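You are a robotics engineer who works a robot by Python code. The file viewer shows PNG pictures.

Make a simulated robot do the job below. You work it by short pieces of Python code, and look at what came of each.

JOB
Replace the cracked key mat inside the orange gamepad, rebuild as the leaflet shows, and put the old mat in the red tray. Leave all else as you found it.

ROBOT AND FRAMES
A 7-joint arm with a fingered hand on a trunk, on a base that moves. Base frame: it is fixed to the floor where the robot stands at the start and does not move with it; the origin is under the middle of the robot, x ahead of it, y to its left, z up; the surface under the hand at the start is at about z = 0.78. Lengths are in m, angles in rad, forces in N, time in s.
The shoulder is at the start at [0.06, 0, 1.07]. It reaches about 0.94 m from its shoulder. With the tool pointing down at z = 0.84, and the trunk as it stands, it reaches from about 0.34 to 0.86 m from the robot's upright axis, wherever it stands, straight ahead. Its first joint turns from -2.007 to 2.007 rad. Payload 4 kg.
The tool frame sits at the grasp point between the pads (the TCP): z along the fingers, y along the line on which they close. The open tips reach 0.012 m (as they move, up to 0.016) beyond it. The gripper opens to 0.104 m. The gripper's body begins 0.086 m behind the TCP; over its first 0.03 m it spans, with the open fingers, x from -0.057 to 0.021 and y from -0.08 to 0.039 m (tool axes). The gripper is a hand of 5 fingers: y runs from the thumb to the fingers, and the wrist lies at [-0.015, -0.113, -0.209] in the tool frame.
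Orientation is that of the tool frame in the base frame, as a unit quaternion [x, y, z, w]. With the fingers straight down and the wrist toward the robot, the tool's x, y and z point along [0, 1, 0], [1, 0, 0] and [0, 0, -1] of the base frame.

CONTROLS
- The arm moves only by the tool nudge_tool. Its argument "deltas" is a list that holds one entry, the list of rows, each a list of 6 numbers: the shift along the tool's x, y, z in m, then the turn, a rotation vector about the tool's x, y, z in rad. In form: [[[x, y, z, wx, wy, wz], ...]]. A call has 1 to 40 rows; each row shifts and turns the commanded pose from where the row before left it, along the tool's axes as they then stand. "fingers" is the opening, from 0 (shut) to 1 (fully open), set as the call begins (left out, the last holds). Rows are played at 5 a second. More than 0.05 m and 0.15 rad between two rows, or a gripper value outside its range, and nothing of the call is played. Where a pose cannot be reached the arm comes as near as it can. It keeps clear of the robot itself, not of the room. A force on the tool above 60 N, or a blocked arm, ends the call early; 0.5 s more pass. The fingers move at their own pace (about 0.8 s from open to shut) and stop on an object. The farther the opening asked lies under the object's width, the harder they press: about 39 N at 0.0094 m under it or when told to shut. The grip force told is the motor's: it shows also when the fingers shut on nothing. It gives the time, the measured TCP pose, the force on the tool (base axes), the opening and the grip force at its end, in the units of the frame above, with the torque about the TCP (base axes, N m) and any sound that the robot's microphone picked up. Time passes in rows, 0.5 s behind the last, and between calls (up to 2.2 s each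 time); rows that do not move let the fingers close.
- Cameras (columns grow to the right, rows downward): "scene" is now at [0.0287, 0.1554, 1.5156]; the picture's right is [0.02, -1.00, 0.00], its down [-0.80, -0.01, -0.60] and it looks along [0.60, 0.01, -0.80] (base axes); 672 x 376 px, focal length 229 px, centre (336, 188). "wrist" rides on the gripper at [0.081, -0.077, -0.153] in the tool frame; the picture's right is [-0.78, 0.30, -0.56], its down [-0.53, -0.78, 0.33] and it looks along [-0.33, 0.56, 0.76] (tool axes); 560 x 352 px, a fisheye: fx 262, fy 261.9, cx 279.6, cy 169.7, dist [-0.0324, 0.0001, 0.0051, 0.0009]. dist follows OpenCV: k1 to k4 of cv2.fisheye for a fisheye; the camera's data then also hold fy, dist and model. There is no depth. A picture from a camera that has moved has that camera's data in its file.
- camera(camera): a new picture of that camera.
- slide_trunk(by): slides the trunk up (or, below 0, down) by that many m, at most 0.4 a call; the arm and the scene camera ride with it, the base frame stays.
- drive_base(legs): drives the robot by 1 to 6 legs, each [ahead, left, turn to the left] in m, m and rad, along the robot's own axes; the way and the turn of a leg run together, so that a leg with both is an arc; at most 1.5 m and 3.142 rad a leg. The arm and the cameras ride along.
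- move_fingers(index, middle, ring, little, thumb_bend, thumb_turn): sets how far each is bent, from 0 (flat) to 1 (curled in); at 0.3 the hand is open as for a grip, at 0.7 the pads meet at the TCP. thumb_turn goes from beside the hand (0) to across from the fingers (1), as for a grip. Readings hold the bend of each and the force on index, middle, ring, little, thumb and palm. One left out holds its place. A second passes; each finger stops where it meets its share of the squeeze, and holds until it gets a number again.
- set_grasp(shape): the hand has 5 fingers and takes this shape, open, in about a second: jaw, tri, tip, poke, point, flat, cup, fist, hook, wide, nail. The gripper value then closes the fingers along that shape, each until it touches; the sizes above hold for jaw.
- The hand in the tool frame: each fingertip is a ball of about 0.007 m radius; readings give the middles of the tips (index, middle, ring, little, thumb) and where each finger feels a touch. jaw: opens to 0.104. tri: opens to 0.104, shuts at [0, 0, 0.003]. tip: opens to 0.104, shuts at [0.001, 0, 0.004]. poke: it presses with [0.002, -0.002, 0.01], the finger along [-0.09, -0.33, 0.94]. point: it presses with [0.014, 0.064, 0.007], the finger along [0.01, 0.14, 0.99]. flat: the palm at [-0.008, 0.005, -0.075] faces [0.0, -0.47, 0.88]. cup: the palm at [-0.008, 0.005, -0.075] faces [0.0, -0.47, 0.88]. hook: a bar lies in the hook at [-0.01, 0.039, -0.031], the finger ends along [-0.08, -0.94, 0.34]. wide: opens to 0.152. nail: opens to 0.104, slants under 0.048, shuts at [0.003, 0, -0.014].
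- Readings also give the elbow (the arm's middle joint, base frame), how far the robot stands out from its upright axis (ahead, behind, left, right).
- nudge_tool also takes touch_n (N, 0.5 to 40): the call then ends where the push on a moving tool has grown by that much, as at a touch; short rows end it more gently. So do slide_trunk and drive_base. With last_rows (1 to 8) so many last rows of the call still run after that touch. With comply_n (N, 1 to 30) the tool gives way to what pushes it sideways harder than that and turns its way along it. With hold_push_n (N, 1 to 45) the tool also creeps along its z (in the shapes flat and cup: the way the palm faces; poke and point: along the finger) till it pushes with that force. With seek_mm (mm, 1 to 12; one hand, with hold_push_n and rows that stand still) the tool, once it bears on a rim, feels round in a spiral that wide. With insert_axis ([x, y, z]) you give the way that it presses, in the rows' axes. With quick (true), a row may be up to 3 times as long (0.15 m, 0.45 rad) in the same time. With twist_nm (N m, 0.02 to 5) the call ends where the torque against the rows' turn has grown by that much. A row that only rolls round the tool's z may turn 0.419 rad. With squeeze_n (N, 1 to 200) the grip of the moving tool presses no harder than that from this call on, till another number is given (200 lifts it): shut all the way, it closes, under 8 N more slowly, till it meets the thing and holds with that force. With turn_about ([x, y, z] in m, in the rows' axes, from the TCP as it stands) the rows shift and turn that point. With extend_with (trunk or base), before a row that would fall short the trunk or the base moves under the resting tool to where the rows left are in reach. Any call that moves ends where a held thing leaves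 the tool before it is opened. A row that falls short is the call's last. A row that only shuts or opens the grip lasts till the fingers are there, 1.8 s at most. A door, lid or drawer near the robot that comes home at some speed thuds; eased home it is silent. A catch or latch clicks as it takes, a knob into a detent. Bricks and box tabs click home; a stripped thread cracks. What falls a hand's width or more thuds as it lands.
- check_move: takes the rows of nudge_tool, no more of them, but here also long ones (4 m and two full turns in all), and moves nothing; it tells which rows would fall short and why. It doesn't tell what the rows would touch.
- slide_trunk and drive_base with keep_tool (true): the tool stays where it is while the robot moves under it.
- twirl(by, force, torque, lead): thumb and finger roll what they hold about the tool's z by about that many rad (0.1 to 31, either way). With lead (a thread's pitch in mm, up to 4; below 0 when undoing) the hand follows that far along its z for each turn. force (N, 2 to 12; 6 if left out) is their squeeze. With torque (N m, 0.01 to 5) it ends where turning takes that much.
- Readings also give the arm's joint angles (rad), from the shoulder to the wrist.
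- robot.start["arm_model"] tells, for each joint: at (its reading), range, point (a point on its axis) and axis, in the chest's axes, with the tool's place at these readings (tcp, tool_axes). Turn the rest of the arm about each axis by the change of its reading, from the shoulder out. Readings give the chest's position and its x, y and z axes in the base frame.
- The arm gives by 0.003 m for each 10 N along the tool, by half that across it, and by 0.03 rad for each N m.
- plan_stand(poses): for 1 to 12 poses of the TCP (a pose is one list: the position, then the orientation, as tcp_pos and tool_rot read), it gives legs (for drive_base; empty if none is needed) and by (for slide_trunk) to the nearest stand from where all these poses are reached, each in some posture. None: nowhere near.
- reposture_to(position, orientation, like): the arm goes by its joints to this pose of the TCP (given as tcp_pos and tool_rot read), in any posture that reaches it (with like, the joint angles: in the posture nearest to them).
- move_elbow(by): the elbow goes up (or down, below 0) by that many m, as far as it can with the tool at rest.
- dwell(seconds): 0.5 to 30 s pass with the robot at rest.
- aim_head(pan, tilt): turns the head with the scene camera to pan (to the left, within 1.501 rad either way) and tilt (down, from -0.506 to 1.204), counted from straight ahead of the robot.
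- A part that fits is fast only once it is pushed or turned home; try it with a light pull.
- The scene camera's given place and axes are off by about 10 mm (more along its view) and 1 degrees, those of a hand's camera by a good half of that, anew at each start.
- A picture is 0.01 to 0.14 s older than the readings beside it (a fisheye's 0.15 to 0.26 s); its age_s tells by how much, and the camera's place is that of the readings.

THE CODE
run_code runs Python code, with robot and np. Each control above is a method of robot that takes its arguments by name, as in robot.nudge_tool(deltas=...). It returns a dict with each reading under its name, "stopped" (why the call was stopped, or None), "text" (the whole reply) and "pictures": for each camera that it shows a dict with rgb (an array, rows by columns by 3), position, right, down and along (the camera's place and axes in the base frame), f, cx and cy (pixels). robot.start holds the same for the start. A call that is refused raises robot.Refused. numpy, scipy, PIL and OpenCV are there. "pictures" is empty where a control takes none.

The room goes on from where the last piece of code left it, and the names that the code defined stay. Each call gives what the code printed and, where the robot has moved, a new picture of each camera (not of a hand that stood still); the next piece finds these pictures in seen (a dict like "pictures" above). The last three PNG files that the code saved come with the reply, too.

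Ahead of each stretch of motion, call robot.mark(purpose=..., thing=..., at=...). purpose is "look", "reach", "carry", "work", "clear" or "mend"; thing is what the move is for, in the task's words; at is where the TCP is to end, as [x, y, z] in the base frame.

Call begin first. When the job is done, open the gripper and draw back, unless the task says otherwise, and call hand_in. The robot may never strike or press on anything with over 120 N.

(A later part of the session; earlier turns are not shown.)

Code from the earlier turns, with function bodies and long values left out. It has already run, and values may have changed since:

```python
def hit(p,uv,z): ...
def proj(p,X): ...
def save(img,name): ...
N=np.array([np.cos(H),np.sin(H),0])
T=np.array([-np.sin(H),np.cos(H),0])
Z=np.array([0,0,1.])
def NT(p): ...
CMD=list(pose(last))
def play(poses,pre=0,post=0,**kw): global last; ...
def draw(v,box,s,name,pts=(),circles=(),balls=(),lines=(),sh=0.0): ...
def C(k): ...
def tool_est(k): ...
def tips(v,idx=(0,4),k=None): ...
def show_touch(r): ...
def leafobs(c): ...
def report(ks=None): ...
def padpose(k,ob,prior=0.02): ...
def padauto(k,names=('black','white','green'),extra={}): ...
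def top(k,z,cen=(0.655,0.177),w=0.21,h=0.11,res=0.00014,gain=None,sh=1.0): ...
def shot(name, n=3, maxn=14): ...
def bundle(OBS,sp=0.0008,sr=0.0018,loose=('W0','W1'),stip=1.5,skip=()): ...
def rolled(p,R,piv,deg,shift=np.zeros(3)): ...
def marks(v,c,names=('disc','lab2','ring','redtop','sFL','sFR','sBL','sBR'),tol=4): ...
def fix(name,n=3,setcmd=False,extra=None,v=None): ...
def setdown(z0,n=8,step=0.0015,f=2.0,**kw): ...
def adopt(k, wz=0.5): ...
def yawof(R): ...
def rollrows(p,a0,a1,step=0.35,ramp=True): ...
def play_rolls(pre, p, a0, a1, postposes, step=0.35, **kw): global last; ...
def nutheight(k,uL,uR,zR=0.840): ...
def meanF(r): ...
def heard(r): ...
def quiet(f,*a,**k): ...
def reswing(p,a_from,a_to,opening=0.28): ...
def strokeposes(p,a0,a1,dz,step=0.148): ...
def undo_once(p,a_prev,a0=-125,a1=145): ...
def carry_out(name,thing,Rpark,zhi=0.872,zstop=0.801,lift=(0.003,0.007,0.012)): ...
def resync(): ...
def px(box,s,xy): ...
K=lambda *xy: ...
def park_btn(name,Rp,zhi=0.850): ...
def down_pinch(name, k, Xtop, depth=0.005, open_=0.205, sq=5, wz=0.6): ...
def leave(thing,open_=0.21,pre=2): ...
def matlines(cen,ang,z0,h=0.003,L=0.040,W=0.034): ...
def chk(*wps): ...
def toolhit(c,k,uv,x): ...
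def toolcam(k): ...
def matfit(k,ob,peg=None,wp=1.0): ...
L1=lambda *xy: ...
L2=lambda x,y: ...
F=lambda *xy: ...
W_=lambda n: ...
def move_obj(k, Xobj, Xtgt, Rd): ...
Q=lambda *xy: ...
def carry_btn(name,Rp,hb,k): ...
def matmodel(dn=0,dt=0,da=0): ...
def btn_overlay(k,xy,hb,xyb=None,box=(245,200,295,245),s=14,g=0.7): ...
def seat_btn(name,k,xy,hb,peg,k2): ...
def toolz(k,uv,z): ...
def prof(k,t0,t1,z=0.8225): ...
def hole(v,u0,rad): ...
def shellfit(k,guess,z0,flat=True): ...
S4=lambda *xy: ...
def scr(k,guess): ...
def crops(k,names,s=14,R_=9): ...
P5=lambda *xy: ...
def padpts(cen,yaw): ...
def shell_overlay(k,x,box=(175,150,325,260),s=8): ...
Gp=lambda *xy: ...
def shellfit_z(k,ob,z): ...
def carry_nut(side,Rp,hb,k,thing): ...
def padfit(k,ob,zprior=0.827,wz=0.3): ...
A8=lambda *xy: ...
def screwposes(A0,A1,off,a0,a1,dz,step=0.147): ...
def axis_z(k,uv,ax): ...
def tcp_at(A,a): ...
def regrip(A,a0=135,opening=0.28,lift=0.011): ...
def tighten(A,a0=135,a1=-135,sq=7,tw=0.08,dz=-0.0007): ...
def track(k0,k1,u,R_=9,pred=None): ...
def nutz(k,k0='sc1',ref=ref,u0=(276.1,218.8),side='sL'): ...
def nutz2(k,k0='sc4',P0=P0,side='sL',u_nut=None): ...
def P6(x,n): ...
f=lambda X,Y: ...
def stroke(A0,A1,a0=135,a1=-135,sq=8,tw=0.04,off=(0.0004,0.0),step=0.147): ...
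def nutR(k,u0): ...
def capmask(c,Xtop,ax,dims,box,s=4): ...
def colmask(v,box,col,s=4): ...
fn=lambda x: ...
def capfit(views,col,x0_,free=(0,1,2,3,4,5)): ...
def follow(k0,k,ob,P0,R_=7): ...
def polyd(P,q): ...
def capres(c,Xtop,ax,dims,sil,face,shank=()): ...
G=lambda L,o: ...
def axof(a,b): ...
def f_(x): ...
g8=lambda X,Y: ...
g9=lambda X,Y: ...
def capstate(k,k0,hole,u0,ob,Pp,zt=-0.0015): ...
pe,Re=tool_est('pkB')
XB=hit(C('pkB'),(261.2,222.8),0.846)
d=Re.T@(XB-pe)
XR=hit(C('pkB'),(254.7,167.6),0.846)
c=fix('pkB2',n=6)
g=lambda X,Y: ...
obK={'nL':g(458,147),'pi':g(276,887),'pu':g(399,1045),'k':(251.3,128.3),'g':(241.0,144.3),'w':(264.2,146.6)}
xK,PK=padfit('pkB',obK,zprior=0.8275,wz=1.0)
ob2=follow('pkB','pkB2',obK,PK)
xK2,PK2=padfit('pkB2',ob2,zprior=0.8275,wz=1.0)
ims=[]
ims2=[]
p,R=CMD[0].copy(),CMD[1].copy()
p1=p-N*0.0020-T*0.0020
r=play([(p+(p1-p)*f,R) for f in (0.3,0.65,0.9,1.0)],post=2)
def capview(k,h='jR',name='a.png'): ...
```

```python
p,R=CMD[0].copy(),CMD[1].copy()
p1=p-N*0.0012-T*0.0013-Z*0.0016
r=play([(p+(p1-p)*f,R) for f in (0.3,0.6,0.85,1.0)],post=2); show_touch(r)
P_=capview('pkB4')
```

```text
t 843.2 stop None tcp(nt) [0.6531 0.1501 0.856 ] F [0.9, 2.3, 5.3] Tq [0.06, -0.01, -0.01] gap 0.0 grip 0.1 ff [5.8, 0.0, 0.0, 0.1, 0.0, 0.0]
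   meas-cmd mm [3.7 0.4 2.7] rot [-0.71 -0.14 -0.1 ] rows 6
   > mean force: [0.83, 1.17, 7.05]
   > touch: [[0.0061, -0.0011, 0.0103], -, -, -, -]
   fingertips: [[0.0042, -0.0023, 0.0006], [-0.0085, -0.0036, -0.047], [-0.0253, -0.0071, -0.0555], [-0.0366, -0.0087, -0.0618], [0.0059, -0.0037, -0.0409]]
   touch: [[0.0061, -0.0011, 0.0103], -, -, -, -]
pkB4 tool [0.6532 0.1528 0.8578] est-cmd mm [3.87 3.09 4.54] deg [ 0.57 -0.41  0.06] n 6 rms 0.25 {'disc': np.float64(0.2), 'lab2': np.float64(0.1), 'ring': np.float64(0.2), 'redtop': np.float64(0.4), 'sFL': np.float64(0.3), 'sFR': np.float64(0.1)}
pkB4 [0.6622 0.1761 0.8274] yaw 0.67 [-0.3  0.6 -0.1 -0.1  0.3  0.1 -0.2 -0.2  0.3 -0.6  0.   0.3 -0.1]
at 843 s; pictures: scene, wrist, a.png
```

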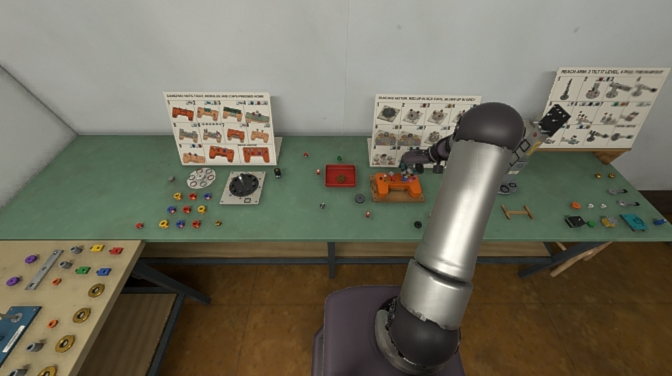

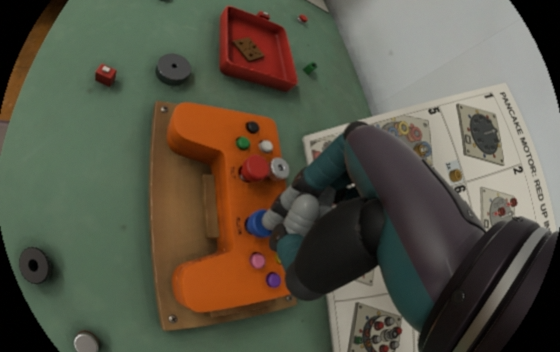

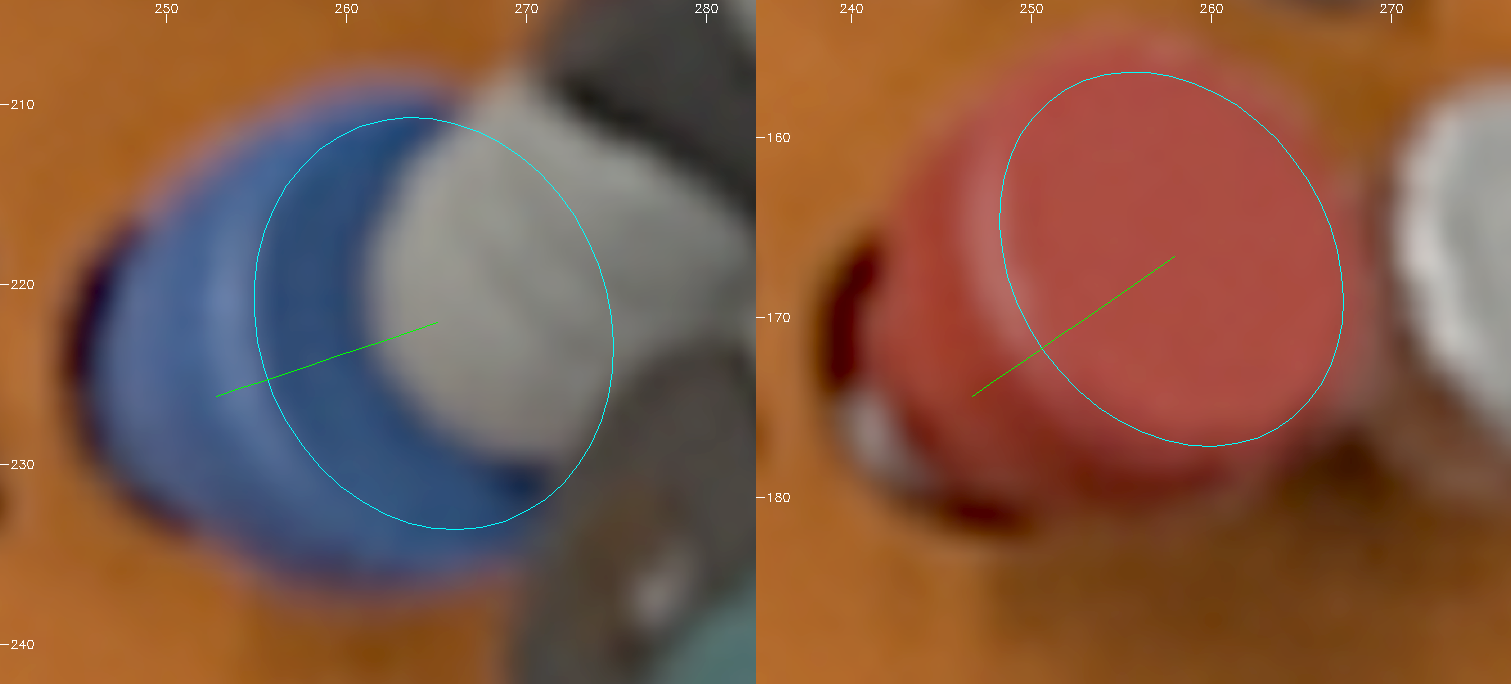

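```python
p,R=CMD[0].copy(),CMD[1].copy()
q=p+N*0.002+T*0.0025
r=play([(p+Z*0.002+N*0.0005+T*0.0005,R),(p+Z*0.005+N*0.001+T*0.0012,R),(q+Z*0.009,R),(q+Z*0.0135,R)],post=1); show_touch(r)
P_=capview('pkB5')
```

```text
t 844.9 stop None tcp(nt) [0.6532 0.1511 0.8664] F [0.4, -0.3, 0.3] Tq [-0.01, 0.01, -0.03] gap 0.0 grip 0.0 ff [0.1, 0.0, 0.0, 0.0, 0.0, 0.1]
   meas-cmd mm [ 1.9 -1.1 -0.4] rot [-0.48 -0.17 -0.1 ] rows 5
   fingertips: [[0.0029, 0.0008, 0.0033], [-0.0085, -0.0036, -0.047], [-0.0253, -0.0071, -0.0555], [-0.0366, -0.0087, -0.0618], [0.0059, -0.0037, -0.0409]]
pkB5 tool [0.6541 0.1541 0.8673] est-cmd mm [2.69 1.88 0.46] deg [ 0.37 -0.3   0.05] n 6 rms 0.27 {'disc': np.float64(0.2), 'lab2': np.float64(0.1), 'ring': np.float64(0.3), 'redtop': np.float64(0.5), 'sFL': np.float64(0.2), 'sFR': np.float64(0.2)}
pkB5 [0.6625 0.1762 0.8275] yaw 0.69 [-0.3  0.3 -0.1  0.3  0.3 -0.2 -0.1 -0.3  0.3 -0.5 -0.   0.4 -0. ]
at 845 s; pictures: scene, wrist, a.png
```

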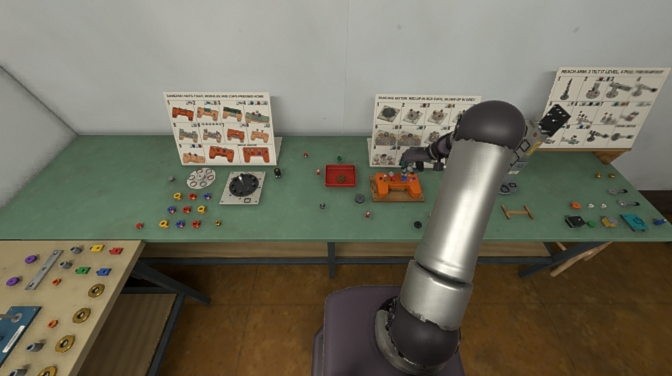

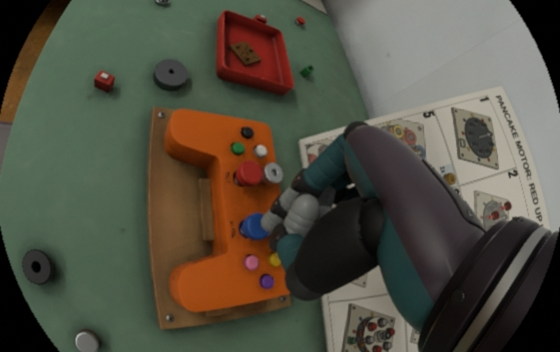

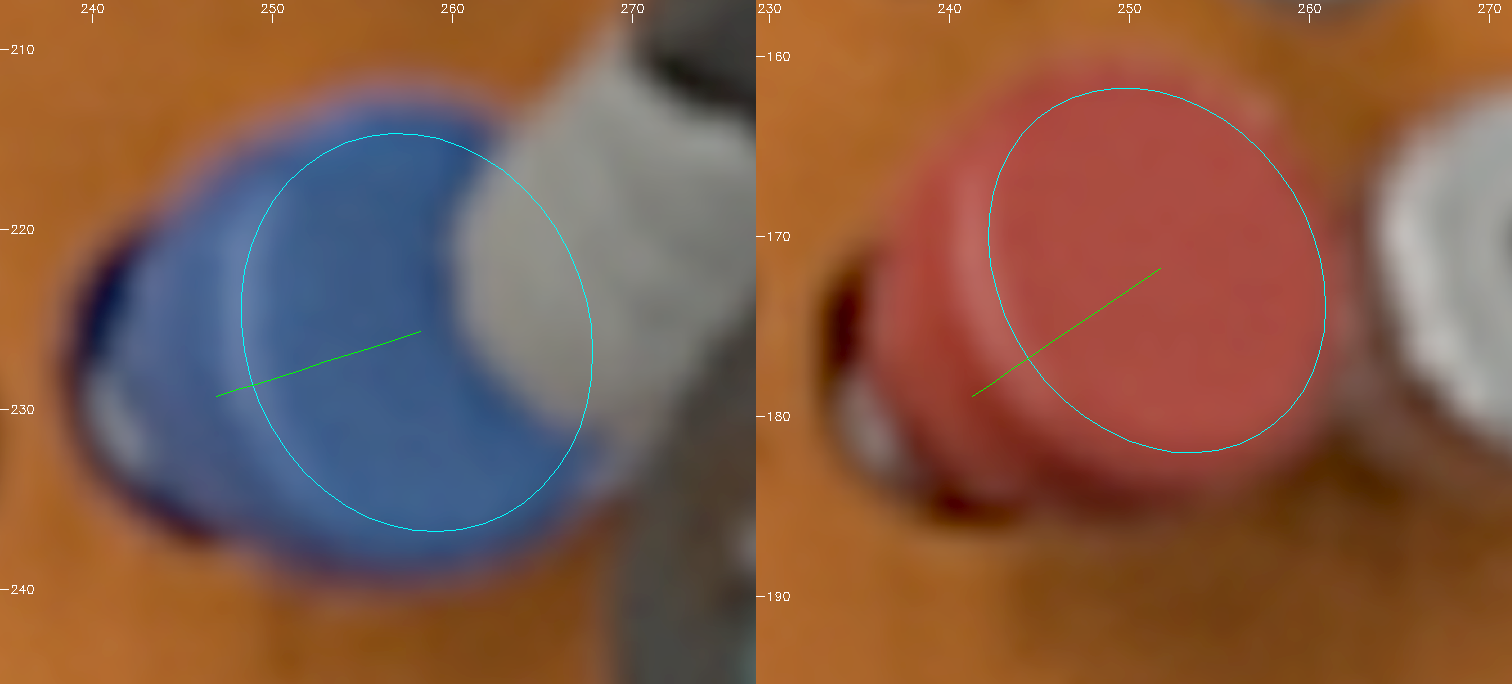

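```python
pe,Re=tool_est('pkB5'); XB=P_['jR']+N*0.0004+T*0.0002+Z*0.019; d=Re.T@(XB-pe); print(NT(XB),d)
p,R=CMD[0].copy(),CMD[1].copy()
robot.mark(purpose='mend',thing='blue cap: light pull to check it',at=list(XB))
r=robot.set_grasp(shape='tip'); last=r
p1=p+R@np.array([d[0]-0.0008,d[1]-0.0001,0])
r=play([(p,R),(p1,R),(p1-Z*0.002,R),(p1-Z*0.007,R),(p1-Z*0.010,R)],fingers=0.3,post=1); show_touch(r)
P_=capview('plB2')
pe,Re=tool_est('plB2'); XB=P_['jR']+N*0.0004+T*0.0002+Z*0.019; d=Re.T@(XB-pe); print(NT(XB),d)
```

```text
[0.6526 0.1543 0.8462] [ 0.0014 -0.0007  0.0211]
t 848.5 stop None tcp(nt) [0.6524 0.1516 0.8579] F [0.0, 0.0, 0.1] Tq [0.02, -0.01, -0.05] gap 0.0278 grip 0.0 ff [0.1, 0.0, 0.1, 0.0, 0.0, 0.0]
   meas-cmd mm [ 2.  -0.2  1.1] rot [-0.48 -0.17 -0.1 ] rows 6
   fingertips: [[0.0006, 0.0219, 0.0038], [-0.0087, -0.0029, -0.0473], [-0.0253, -0.0071, -0.0555], [-0.0375, -0.0077, -0.0622], [0.0009, -0.0242, 0.0043]]
plB2 tool [0.653  0.1537 0.86  ] est-cmd mm [2.57 1.91 3.24] deg [ 0.41 -0.33  0.08] n 6 rms 0.27 {'disc': np.float64(0.2), 'lab2': np.float64(0.0), 'ring': np.float64(0.2), 'redtop': np.float64(0.5), 'sFL': np.float64(0.2), 'sFR': np.float64(0.0)}
plB2 [0.6617 0.1758 0.8277] yaw 0.45 [-0.3  1.1  0.9 -0.8 -0.5  0.3 -0.3 -0.3  0.1 -0.7 -0.1  0.5  0.2]
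[0.6518 0.1539 0.8464] [ 0.0012 -0.0006  0.0136]
at 848 s; pictures: scene, wrist, a.png
```

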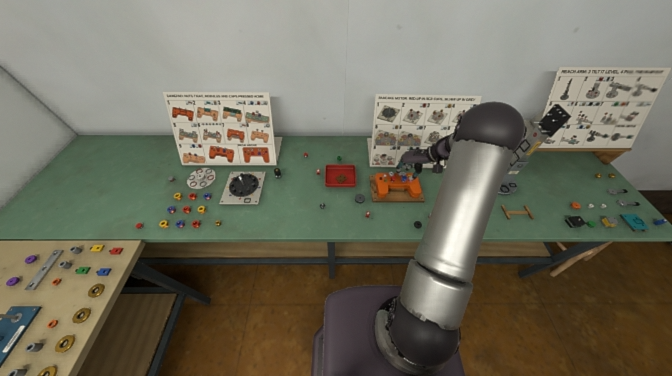

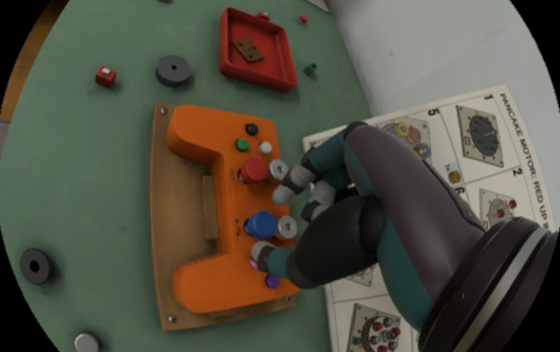

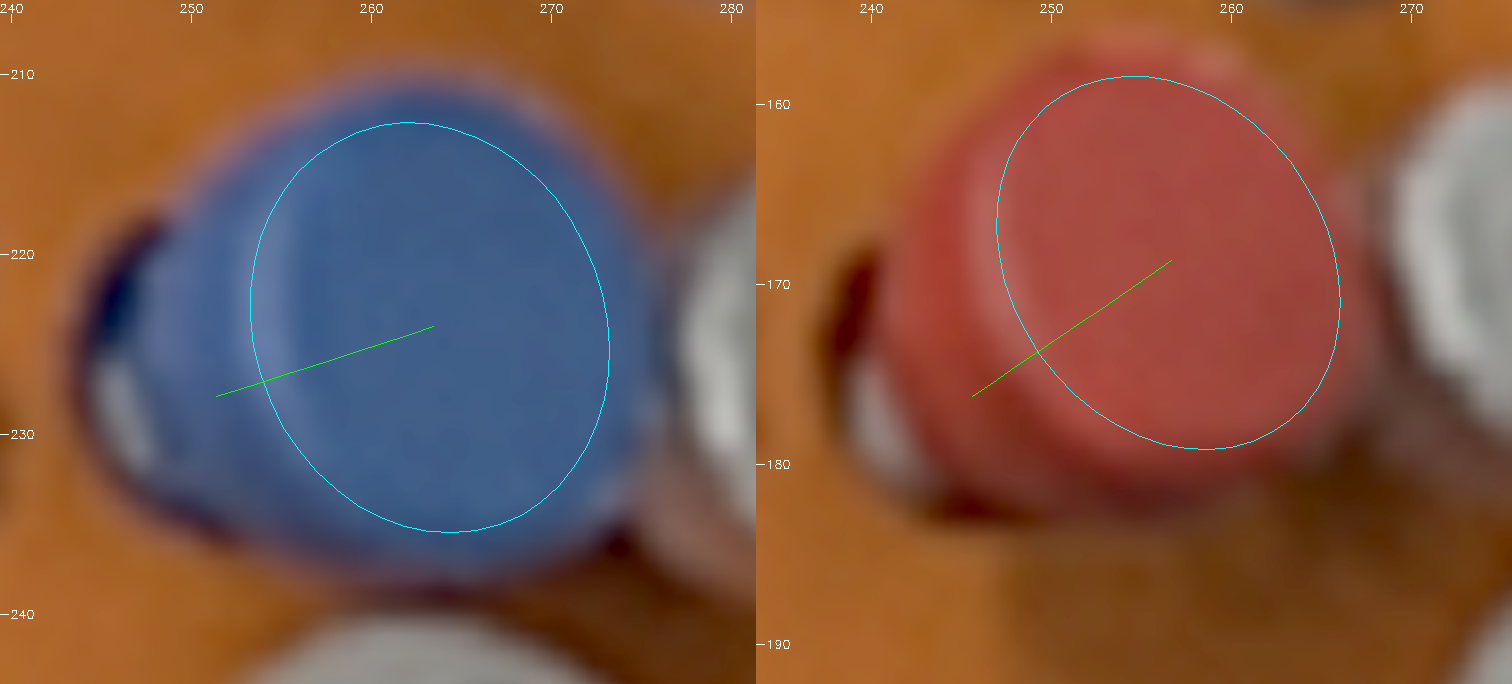

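```python
pe,Re=tool_est('plB2'); X=hit(C('plB2'),(264.4,222.7),0.8463); d=Re.T@(X-pe); print(NT(X),d)
p,R=CMD[0].copy(),CMD[1].copy()
p1=p+R@np.array([d[0]-0.0008,d[1]+0.0004,d[2]+0.0008]); h=p[2]-p1[2]
r=play([(p1+Z*h*f,R) for f in (0.75,0.42,0.15,0.0)],post=0)
r=play([],post=4,fingers=0.0,squeeze_n=6); show_touch(r)
c=fix('plB3',n=6)
r=play([(p1+Z*0.0007*i,R) for i in range(1,7)],post=2); show_touch(r)
c=fix('plB4',n=6)
save(np.hstack([draw(C(k),(225,150,320,295),6,None,sh=0.6) for k in ('plB3','plB4')]),'a.png')
```

```text
[0.6523 0.1547 0.8463] [0.0012 0.0003 0.0137]
t 849.6 stop None tcp(nt) [0.653  0.1509 0.8419] F [0.6, -0.5, -0.6] Tq [-0.02, 0.0, -0.01] gap 0.0278 grip 0.1 ff [0.0, 0.0, 0.1, 0.1, 0.1, 0.0]
   meas-cmd mm [ 2.5 -1.7 -0.4] rot [-0.48 -0.17 -0.1 ] rows 4
t 851.5 stop None tcp(nt) [0.6524 0.1508 0.8415] F [-0.8, -0.6, -0.5] Tq [-0.02, -0.01, 0.0] gap 0.0154 grip 5.9 ff [5.3, 0.1, 0.0, 0.0, 5.8, 0.0]
   meas-cmd mm [ 1.9 -1.8 -0.8] rot [-0.48 -0.17 -0.1 ] rows 4
   > mean force: [0.16, -0.36, 0.0]
   > touch: [[0.0, 0.0099, 0.003], -, -, -, [0.0005, -0.0103, 0.0034]]
   fingertips: [[-0.0003, 0.0146, 0.0048], [-0.0085, -0.0021, -0.0572], [-0.0252, -0.0076, -0.0641], [-0.037, -0.0071, -0.0692], [-0.0002, -0.0161, 0.0029]]
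   touch: [[0.0, 0.0099, 0.003], -, -, -, [0.0005, -0.0103, 0.0034]]
plB3 tool [0.6533 0.1547 0.8431] est-cmd mm [2.75 2.07 0.84] deg [ 0.36 -0.3   0.04] n 5 rms 0.31 {'disc': np.float64(0.3), 'lab2': np.float64(0.1), 'redtop': np.float64(0.5), 'sFL': np.float64(0.2), 'sFR': np.float64(0.2)}
t 853.2 stop None tcp(nt) [0.6526 0.1526 0.8469] F [0.1, 0.7, -2.5] Tq [-0.02, 0.03, 0.02] gap 0.0151 grip 5.9 ff [5.3, 0.0, 0.1, 0.0, 5.2, 0.0]
   meas-cmd mm [2.1 0.  0.4] rot [-0.48 -0.17 -0.1 ] rows 8
   > mean force: [-0.12, 0.26, -2.67]
   > touch: [[0.0007, 0.0107, 0.0034], -, -, -, [0.0, -0.01, 0.003]]
   fingertips: [[-0.0003, 0.0146, 0.0048], [-0.0083, -0.0015, -0.0597], [-0.0246, -0.0047, -0.0662], [-0.0371, -0.0058, -0.0702], [-0.0002, -0.0161, 0.0029]]
   touch: [[0.0007, 0.0107, 0.0034], -, -, -, [0.0, -0.01, 0.003]]
plB4 tool [0.6529 0.1556 0.8467] est-cmd mm [2.38 2.99 0.21] deg [ 0.39 -0.33  0.04] n 5 rms 0.41 {'disc': np.float64(0.3), 'lab2': np.float64(0.1), 'redtop': np.float64(0.8), 'sFL': np.float64(0.2), 'sFR': np.float64(0.3)}
at 853 s; pictures: scene, wrist, a.png
```

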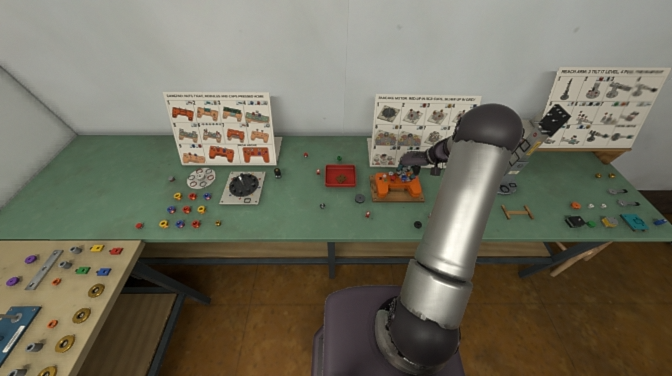

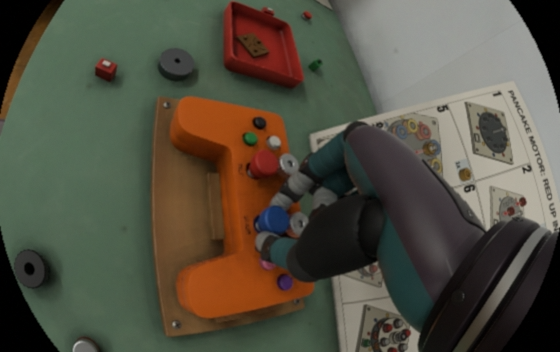

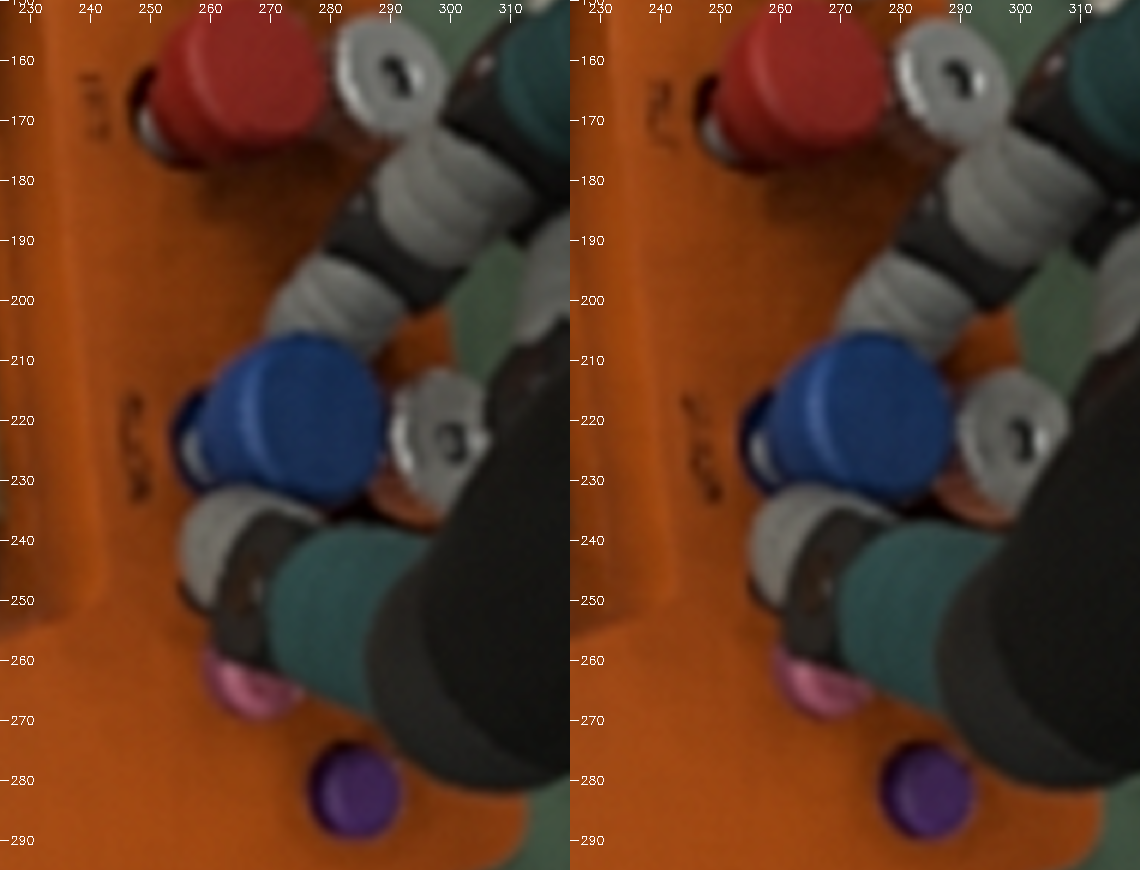

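```python
p,R=CMD[0].copy(),CMD[1].copy()
robot.mark(purpose='mend',thing='blue cap and its module: press home',at=list(p1-Z*0.003))
r=play([(p-Z*h,R) for h in (0.001,0.0022,0.0034,0.0044,0.0052,0.006,0.0068,0.0075)],post=2); show_touch(r)
c=fix('dnB2',n=6)
save(np.hstack([draw(C(k),(225,150,320,295),6,None,sh=0.6) for k in ('plB3','dnB2')]),'a.png')
```

```text
t 855.3 stop None tcp(nt) [0.652  0.1532 0.841 ] F [0.6, -1.0, 2.3] Tq [-0.02, 0.02, 0.01] gap 0.0152 grip 6.1 ff [4.7, 0.0, 0.0, 0.0, 5.4, 0.0]
   meas-cmd mm [1.5 0.6 2. ] rot [-0.48 -0.17 -0.1 ] rows 10
   > mean force: [-0.13, -0.61, 2.21]
   > touch: [[-0.0007, 0.0106, 0.0014], -, -, -, [0.0001, -0.0104, 0.0017]]
   fingertips: [[-0.0003, 0.0146, 0.0048], [-0.0083, -0.0015, -0.0597], [-0.0246, -0.0047, -0.0662], [-0.0371, -0.0058, -0.0702], [-0.0002, -0.0161, 0.0029]]
   touch: [[-0.0007, 0.0106, 0.0014], -, -, -, [0.0001, -0.0104, 0.0017]]
dnB2 tool [0.653  0.155  0.8417] est-cmd mm [2.48 2.34 2.73] deg [ 0.44 -0.32  0.04] n 5 rms 0.35 {'disc': np.float64(0.4), 'lab2': np.float64(0.1), 'redtop': np.float64(0.6), 'sFL': np.float64(0.1), 'sFR': np.float64(0.1)}
at 855 s; pictures: scene, wrist, a.png
```

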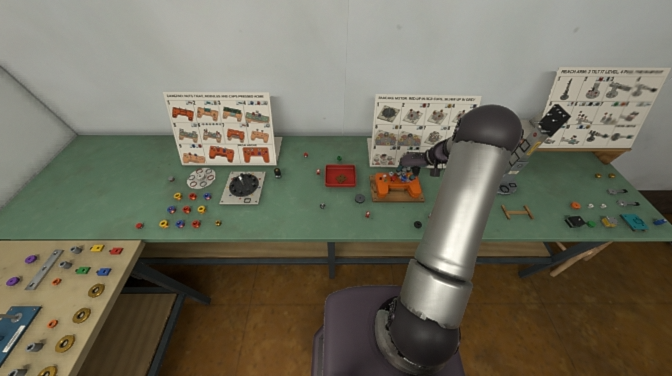

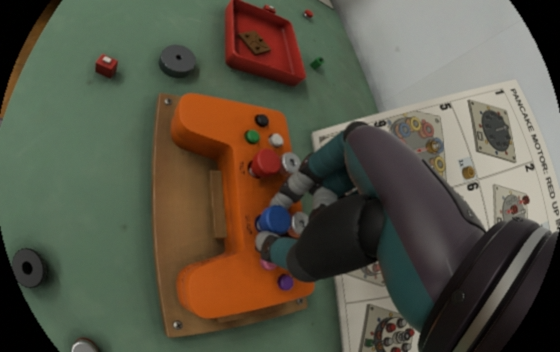

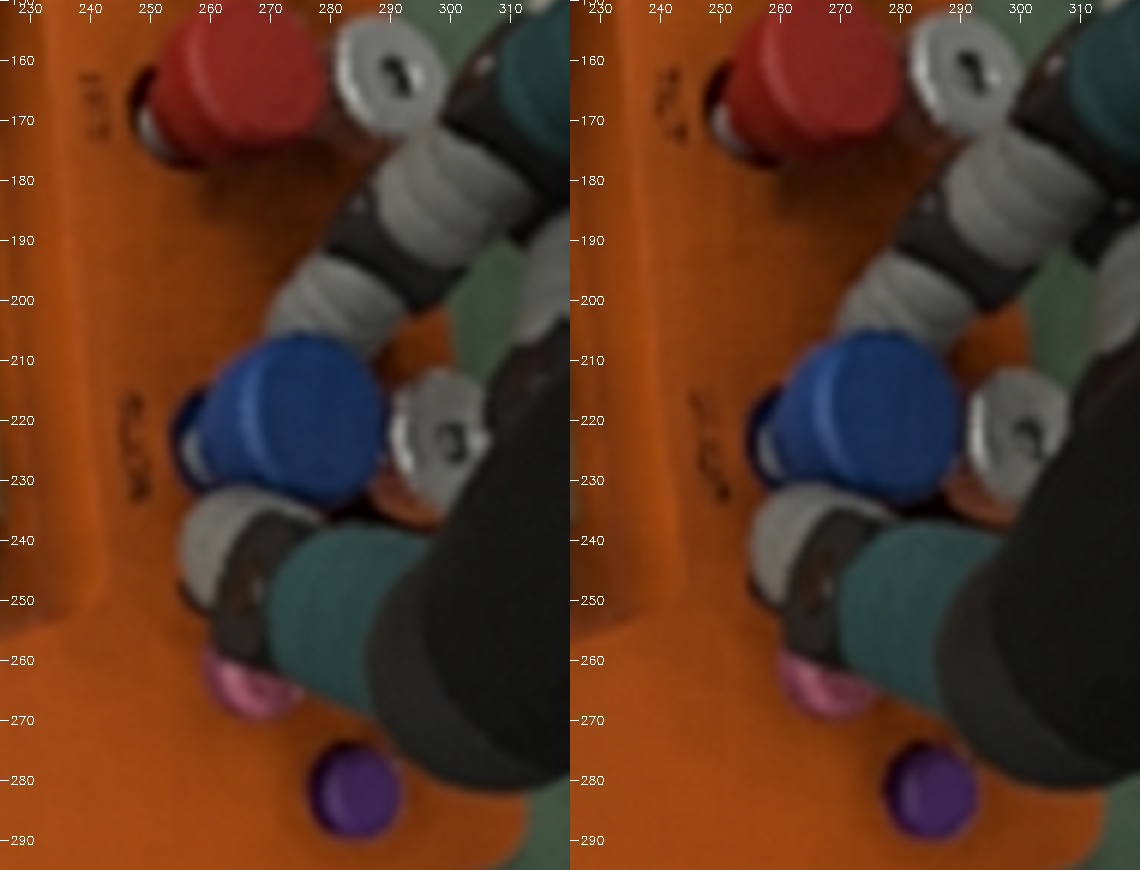

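```python
adopt('dnB2',wz=0.5)
p,R=CMD[0].copy(),CMD[1].copy()
robot.mark(purpose='mend',thing='blue cap and its module: press home',at=list(p+Z*0.016))
p1=p+R@np.array([-0.0015,0.0,0])
r=play([(p,R),(p,R),(p+Z*0.003,R),(p1+Z*0.012,R),(p1+Z*0.021,R),(p1+Z*0.025,R)],fingers=0.3)
r=robot.set_grasp(shape='poke'); last=r
r=play([(p1+Z*h,R) for h in (0.024,0.0225,0.021,0.0202)],post=2); show_touch(r)
P_=capview('pkB6')
pe,Re=tool_est('pkB6'); print((Re.T@(P_['jR']+Z*0.019-pe)).round(4))
draw(C('pkB6'),(235,195,300,245),16,'b.png',balls=tips(C('pkB6'),idx=(0,),k='pkB6'),sh=0.6)
```

```text
t 857.8 stop None tcp(nt) [0.6532 0.1511 0.8647] F [-0.2, -0.8, -0.1] Tq [0.0, 0.0, 0.0] gap 0.0305 grip 0.0 ff [0.1, 0.1, 0.1, 0.0, 0.0, 0.0]
   meas-cmd mm [-1.1 -3.1 -0.6] rot [-0.48 -0.17 -0.1 ] rows 6
t 860.8 stop None tcp(nt) [0.6534 0.1516 0.8582] F [-0.4, -0.4, -0.8] Tq [0.0, 0.01, 0.0] gap 0.0003 grip 0.0 ff [0.0, 0.1, 0.0, 0.0, 0.0, 0.0]
   meas-cmd mm [-0.9 -2.6 -2.3] rot [-0.48 -0.17 -0.1 ] rows 6
   > mean force: [0.13, 0.12, -0.02]
   fingertips: [[0.0018, 0.0002, 0.0033], [-0.0096, -0.0034, -0.0472], [-0.0256, -0.0066, -0.0557], [-0.037, -0.0085, -0.061], [0.0063, -0.0027, -0.0411]]
pkB6 tool [0.6541 0.1542 0.8603] est-cmd mm [-0.19 -0.03 -0.23] deg [ 0.35 -0.28  0.08] n 6 rms 0.32 {'disc': np.float64(0.1), 'lab2': np.float64(0.1), 'ring': np.float64(0.2), 'redtop': np.float64(0.7), 'sFL': np.float64(0.2), 'sFR': np.float64(0.2)}
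pkB6 [0.6622 0.1766 0.8274] yaw 0.77 [-0.4  0.7 -0.   0.1  0.2 -0.1 -0.2 -0.4  0.1 -0.7  0.3  0.3 -0.1]
[ 0.002  -0.0009  0.0142]
at 861 s; pictures: scene, wrist, a.png, b.png
```

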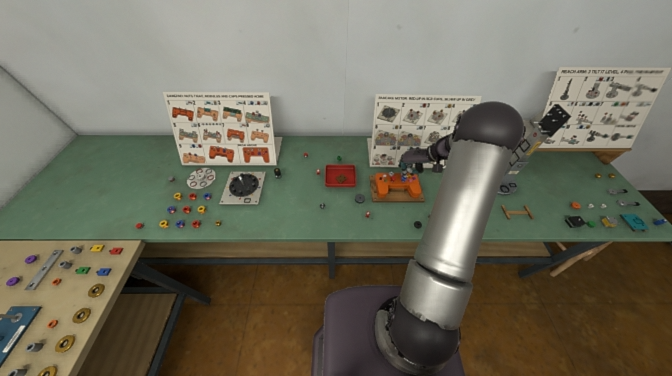

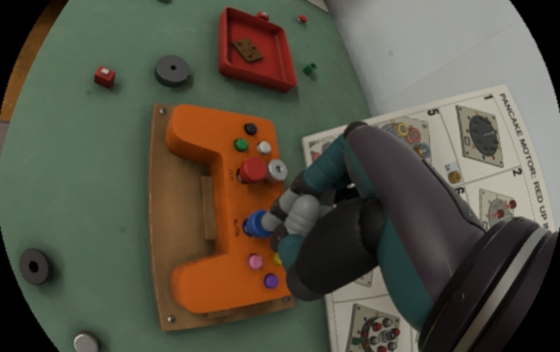

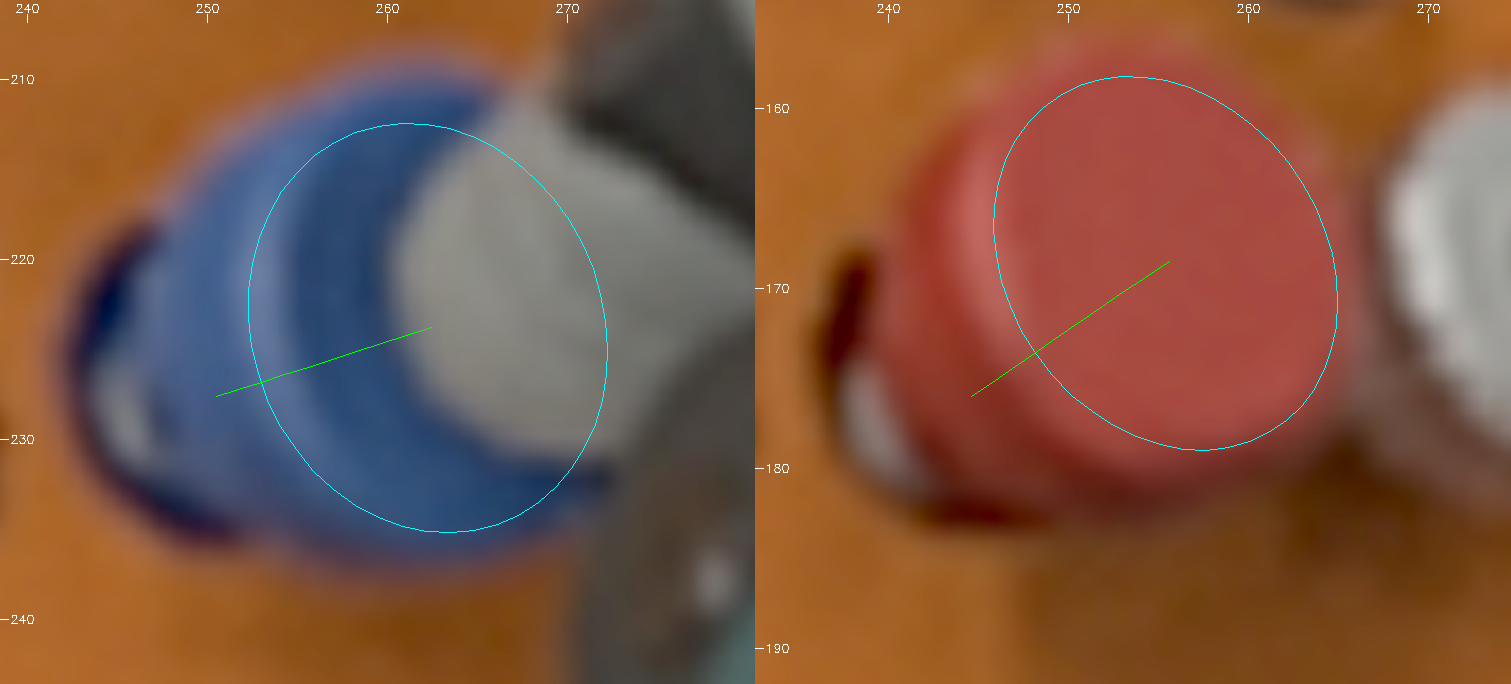

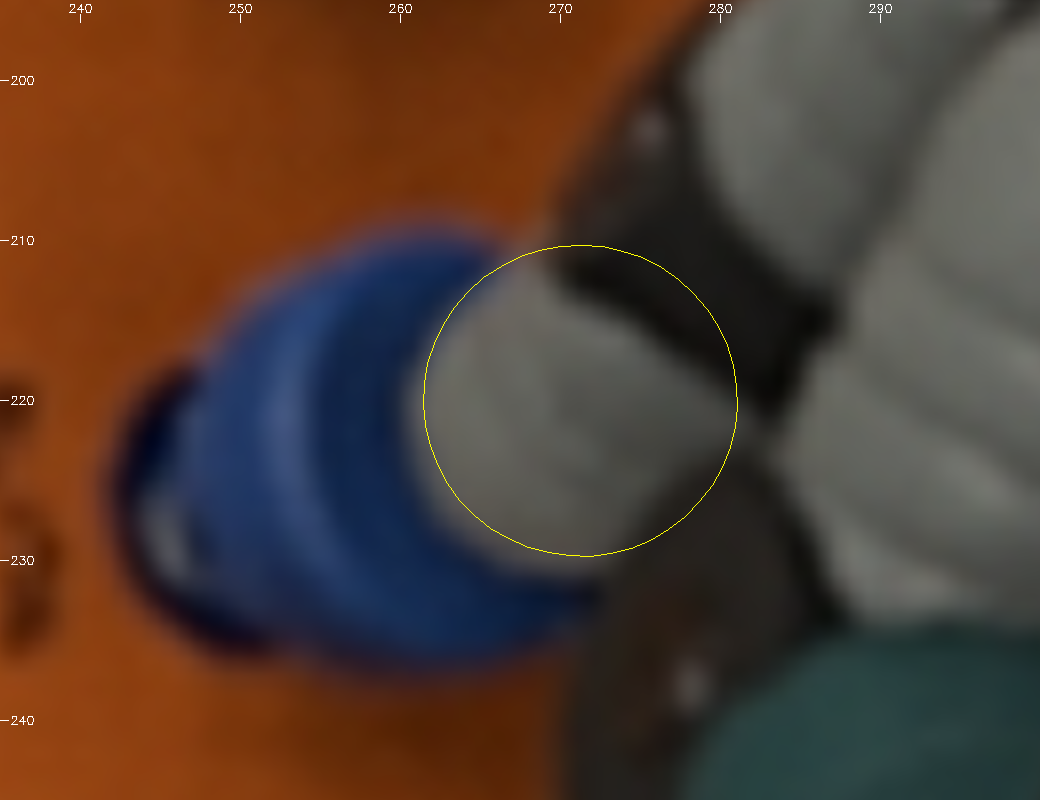

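```python
p,R=CMD[0].copy(),CMD[1].copy()
r=play([(p-Z*0.0008*i-(N*0.5+T*0.4)*0.0002*max(0,i-5),R) for i in range(1,14)],touch_n=6); show_touch(r)
if r['stopped']: CMD[0]=np.array([p[0],p[1],r['tcp_pos'][2]])
print(heard(r))
P_=capview('pkB7')
```

```text
t 863.2 stop stopped in row 9: the force on the tool changed by as much as was asked; the commanded pose now lies on the row's line, as far along as the tool got tcp(nt) [0.6544 0.1503 0.8582] F [-0.8, -0.1, 3.1] Tq [0.04, 0.06, 0.01] gap 0.0003 grip 0.1 ff [2.9, 0.1, 0.0, 0.1, 0.0, 0.0]
   meas-cmd mm [0. 0. 0.] rot [-0.6  -0.15 -0.1 ] rows 13
   > touch: [[0.0044, 0.0073, 0.0116], -, -, -, -]
   > stopped in row 9: the force on the tool changed by as much as was asked; the commanded pose now lies on the row's line, as far along as the tool got
   fingertips: [[0.0019, 0.0031, 0.0035], [-0.0096, -0.0034, -0.0472], [-0.0256, -0.0066, -0.0557], [-0.037, -0.0085, -0.061], [0.0063, -0.0027, -0.0411]]
   touch: [[0.0044, 0.0073, 0.0116], -, -, -, -]
[]
pkB7 tool [0.6544 0.1543 0.8592] est-cmd mm [0.12 0.06 0.98] deg [ 0.43 -0.3   0.08] n 6 rms 0.33 {'disc': np.float64(0.1), 'lab2': np.float64(0.2), 'ring': np.float64(0.2), 'redtop': np.float64(0.7), 'sFL': np.float64(0.1), 'sFR': np.float64(0.2)}
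pkB7 [0.6622 0.1766 0.8273] yaw 0.78 [-0.4  0.7 -0.1  0.3  0.3 -0.2 -0.1 -0.4  0.2 -0.7  0.3  0.1 -0.2]
at 863 s; pictures: scene, wrist, a.png
```

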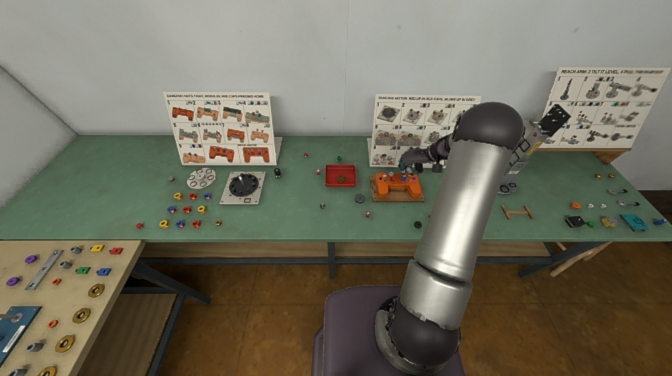

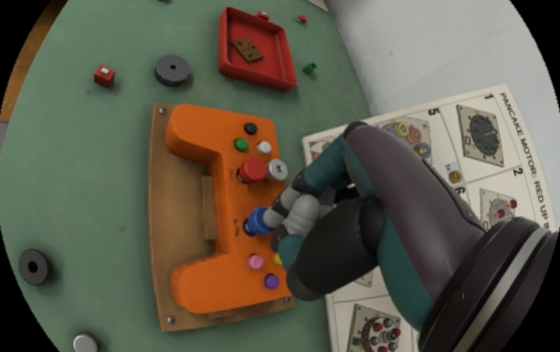

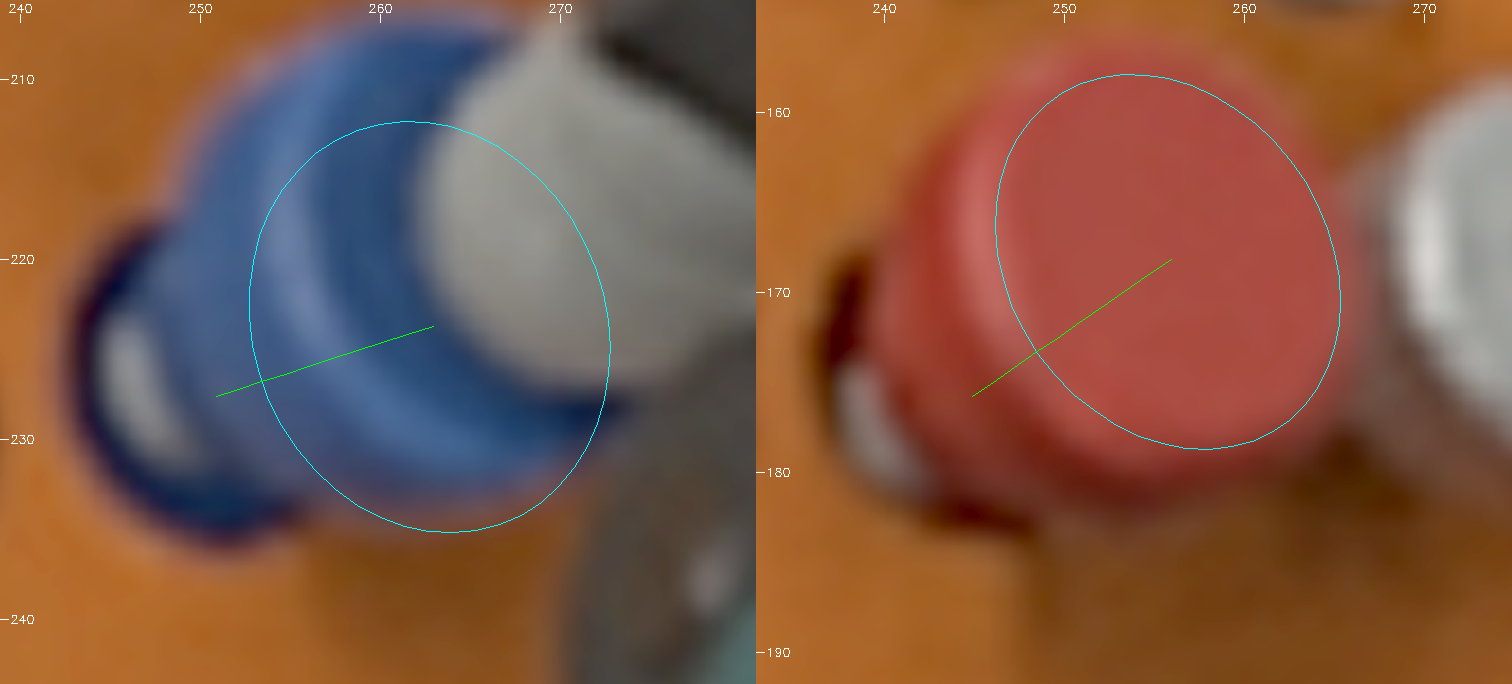

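```python
p,R=CMD[0].copy(),CMD[1].copy()
p1=p-N*0.0021-T*0.0031-Z*0.0010
r=play([(p+(p1-p)*f,R) for f in (0.2,0.45,0.7,0.9,1.0)],post=2); show_touch(r)
print(heard(r))
P_=capview('pkB8')
```

```text
t 865.4 stop None tcp(nt) [0.6512 0.1488 0.8556] F [-0.7, 0.6, 0.7] Tq [-0.01, -0.02, 0.0] gap 0.0003 grip 0.0 ff [0.0, 0.0, 0.0, 0.0, 0.1, 0.0]
   meas-cmd mm [-1.  -2.3 -1.6] rot [-0.48 -0.17 -0.1 ] rows 7
   > mean force: [0.29, 0.64, 2.68]
   fingertips: [[0.0044, -0.0067, -0.0009], [-0.0096, -0.0034, -0.0472], [-0.0256, -0.0066, -0.0557], [-0.037, -0.0085, -0.061], [0.0063, -0.0027, -0.0411]]
[]
pkB8 tool [0.6525 0.1517 0.857 ] est-cmd mm [ 0.27  0.58 -0.15] deg [ 0.36 -0.29  0.08] n 6 rms 0.32 {'disc': np.float64(0.2), 'lab2': np.float64(0.1), 'ring': np.float64(0.2), 'redtop': np.float64(0.6), 'sFL': np.float64(0.3), 'sFR': np.float64(0.1)}
pkB8 [0.6625 0.1768 0.8274] yaw 0.80 [-0.2  0.5 -0.3  0.2  0.4 -0.2 -0.1 -0.3  0.3 -0.7 -0.1  0.5 -0.1]
at 865 s; pictures: scene, wrist, a.png
```

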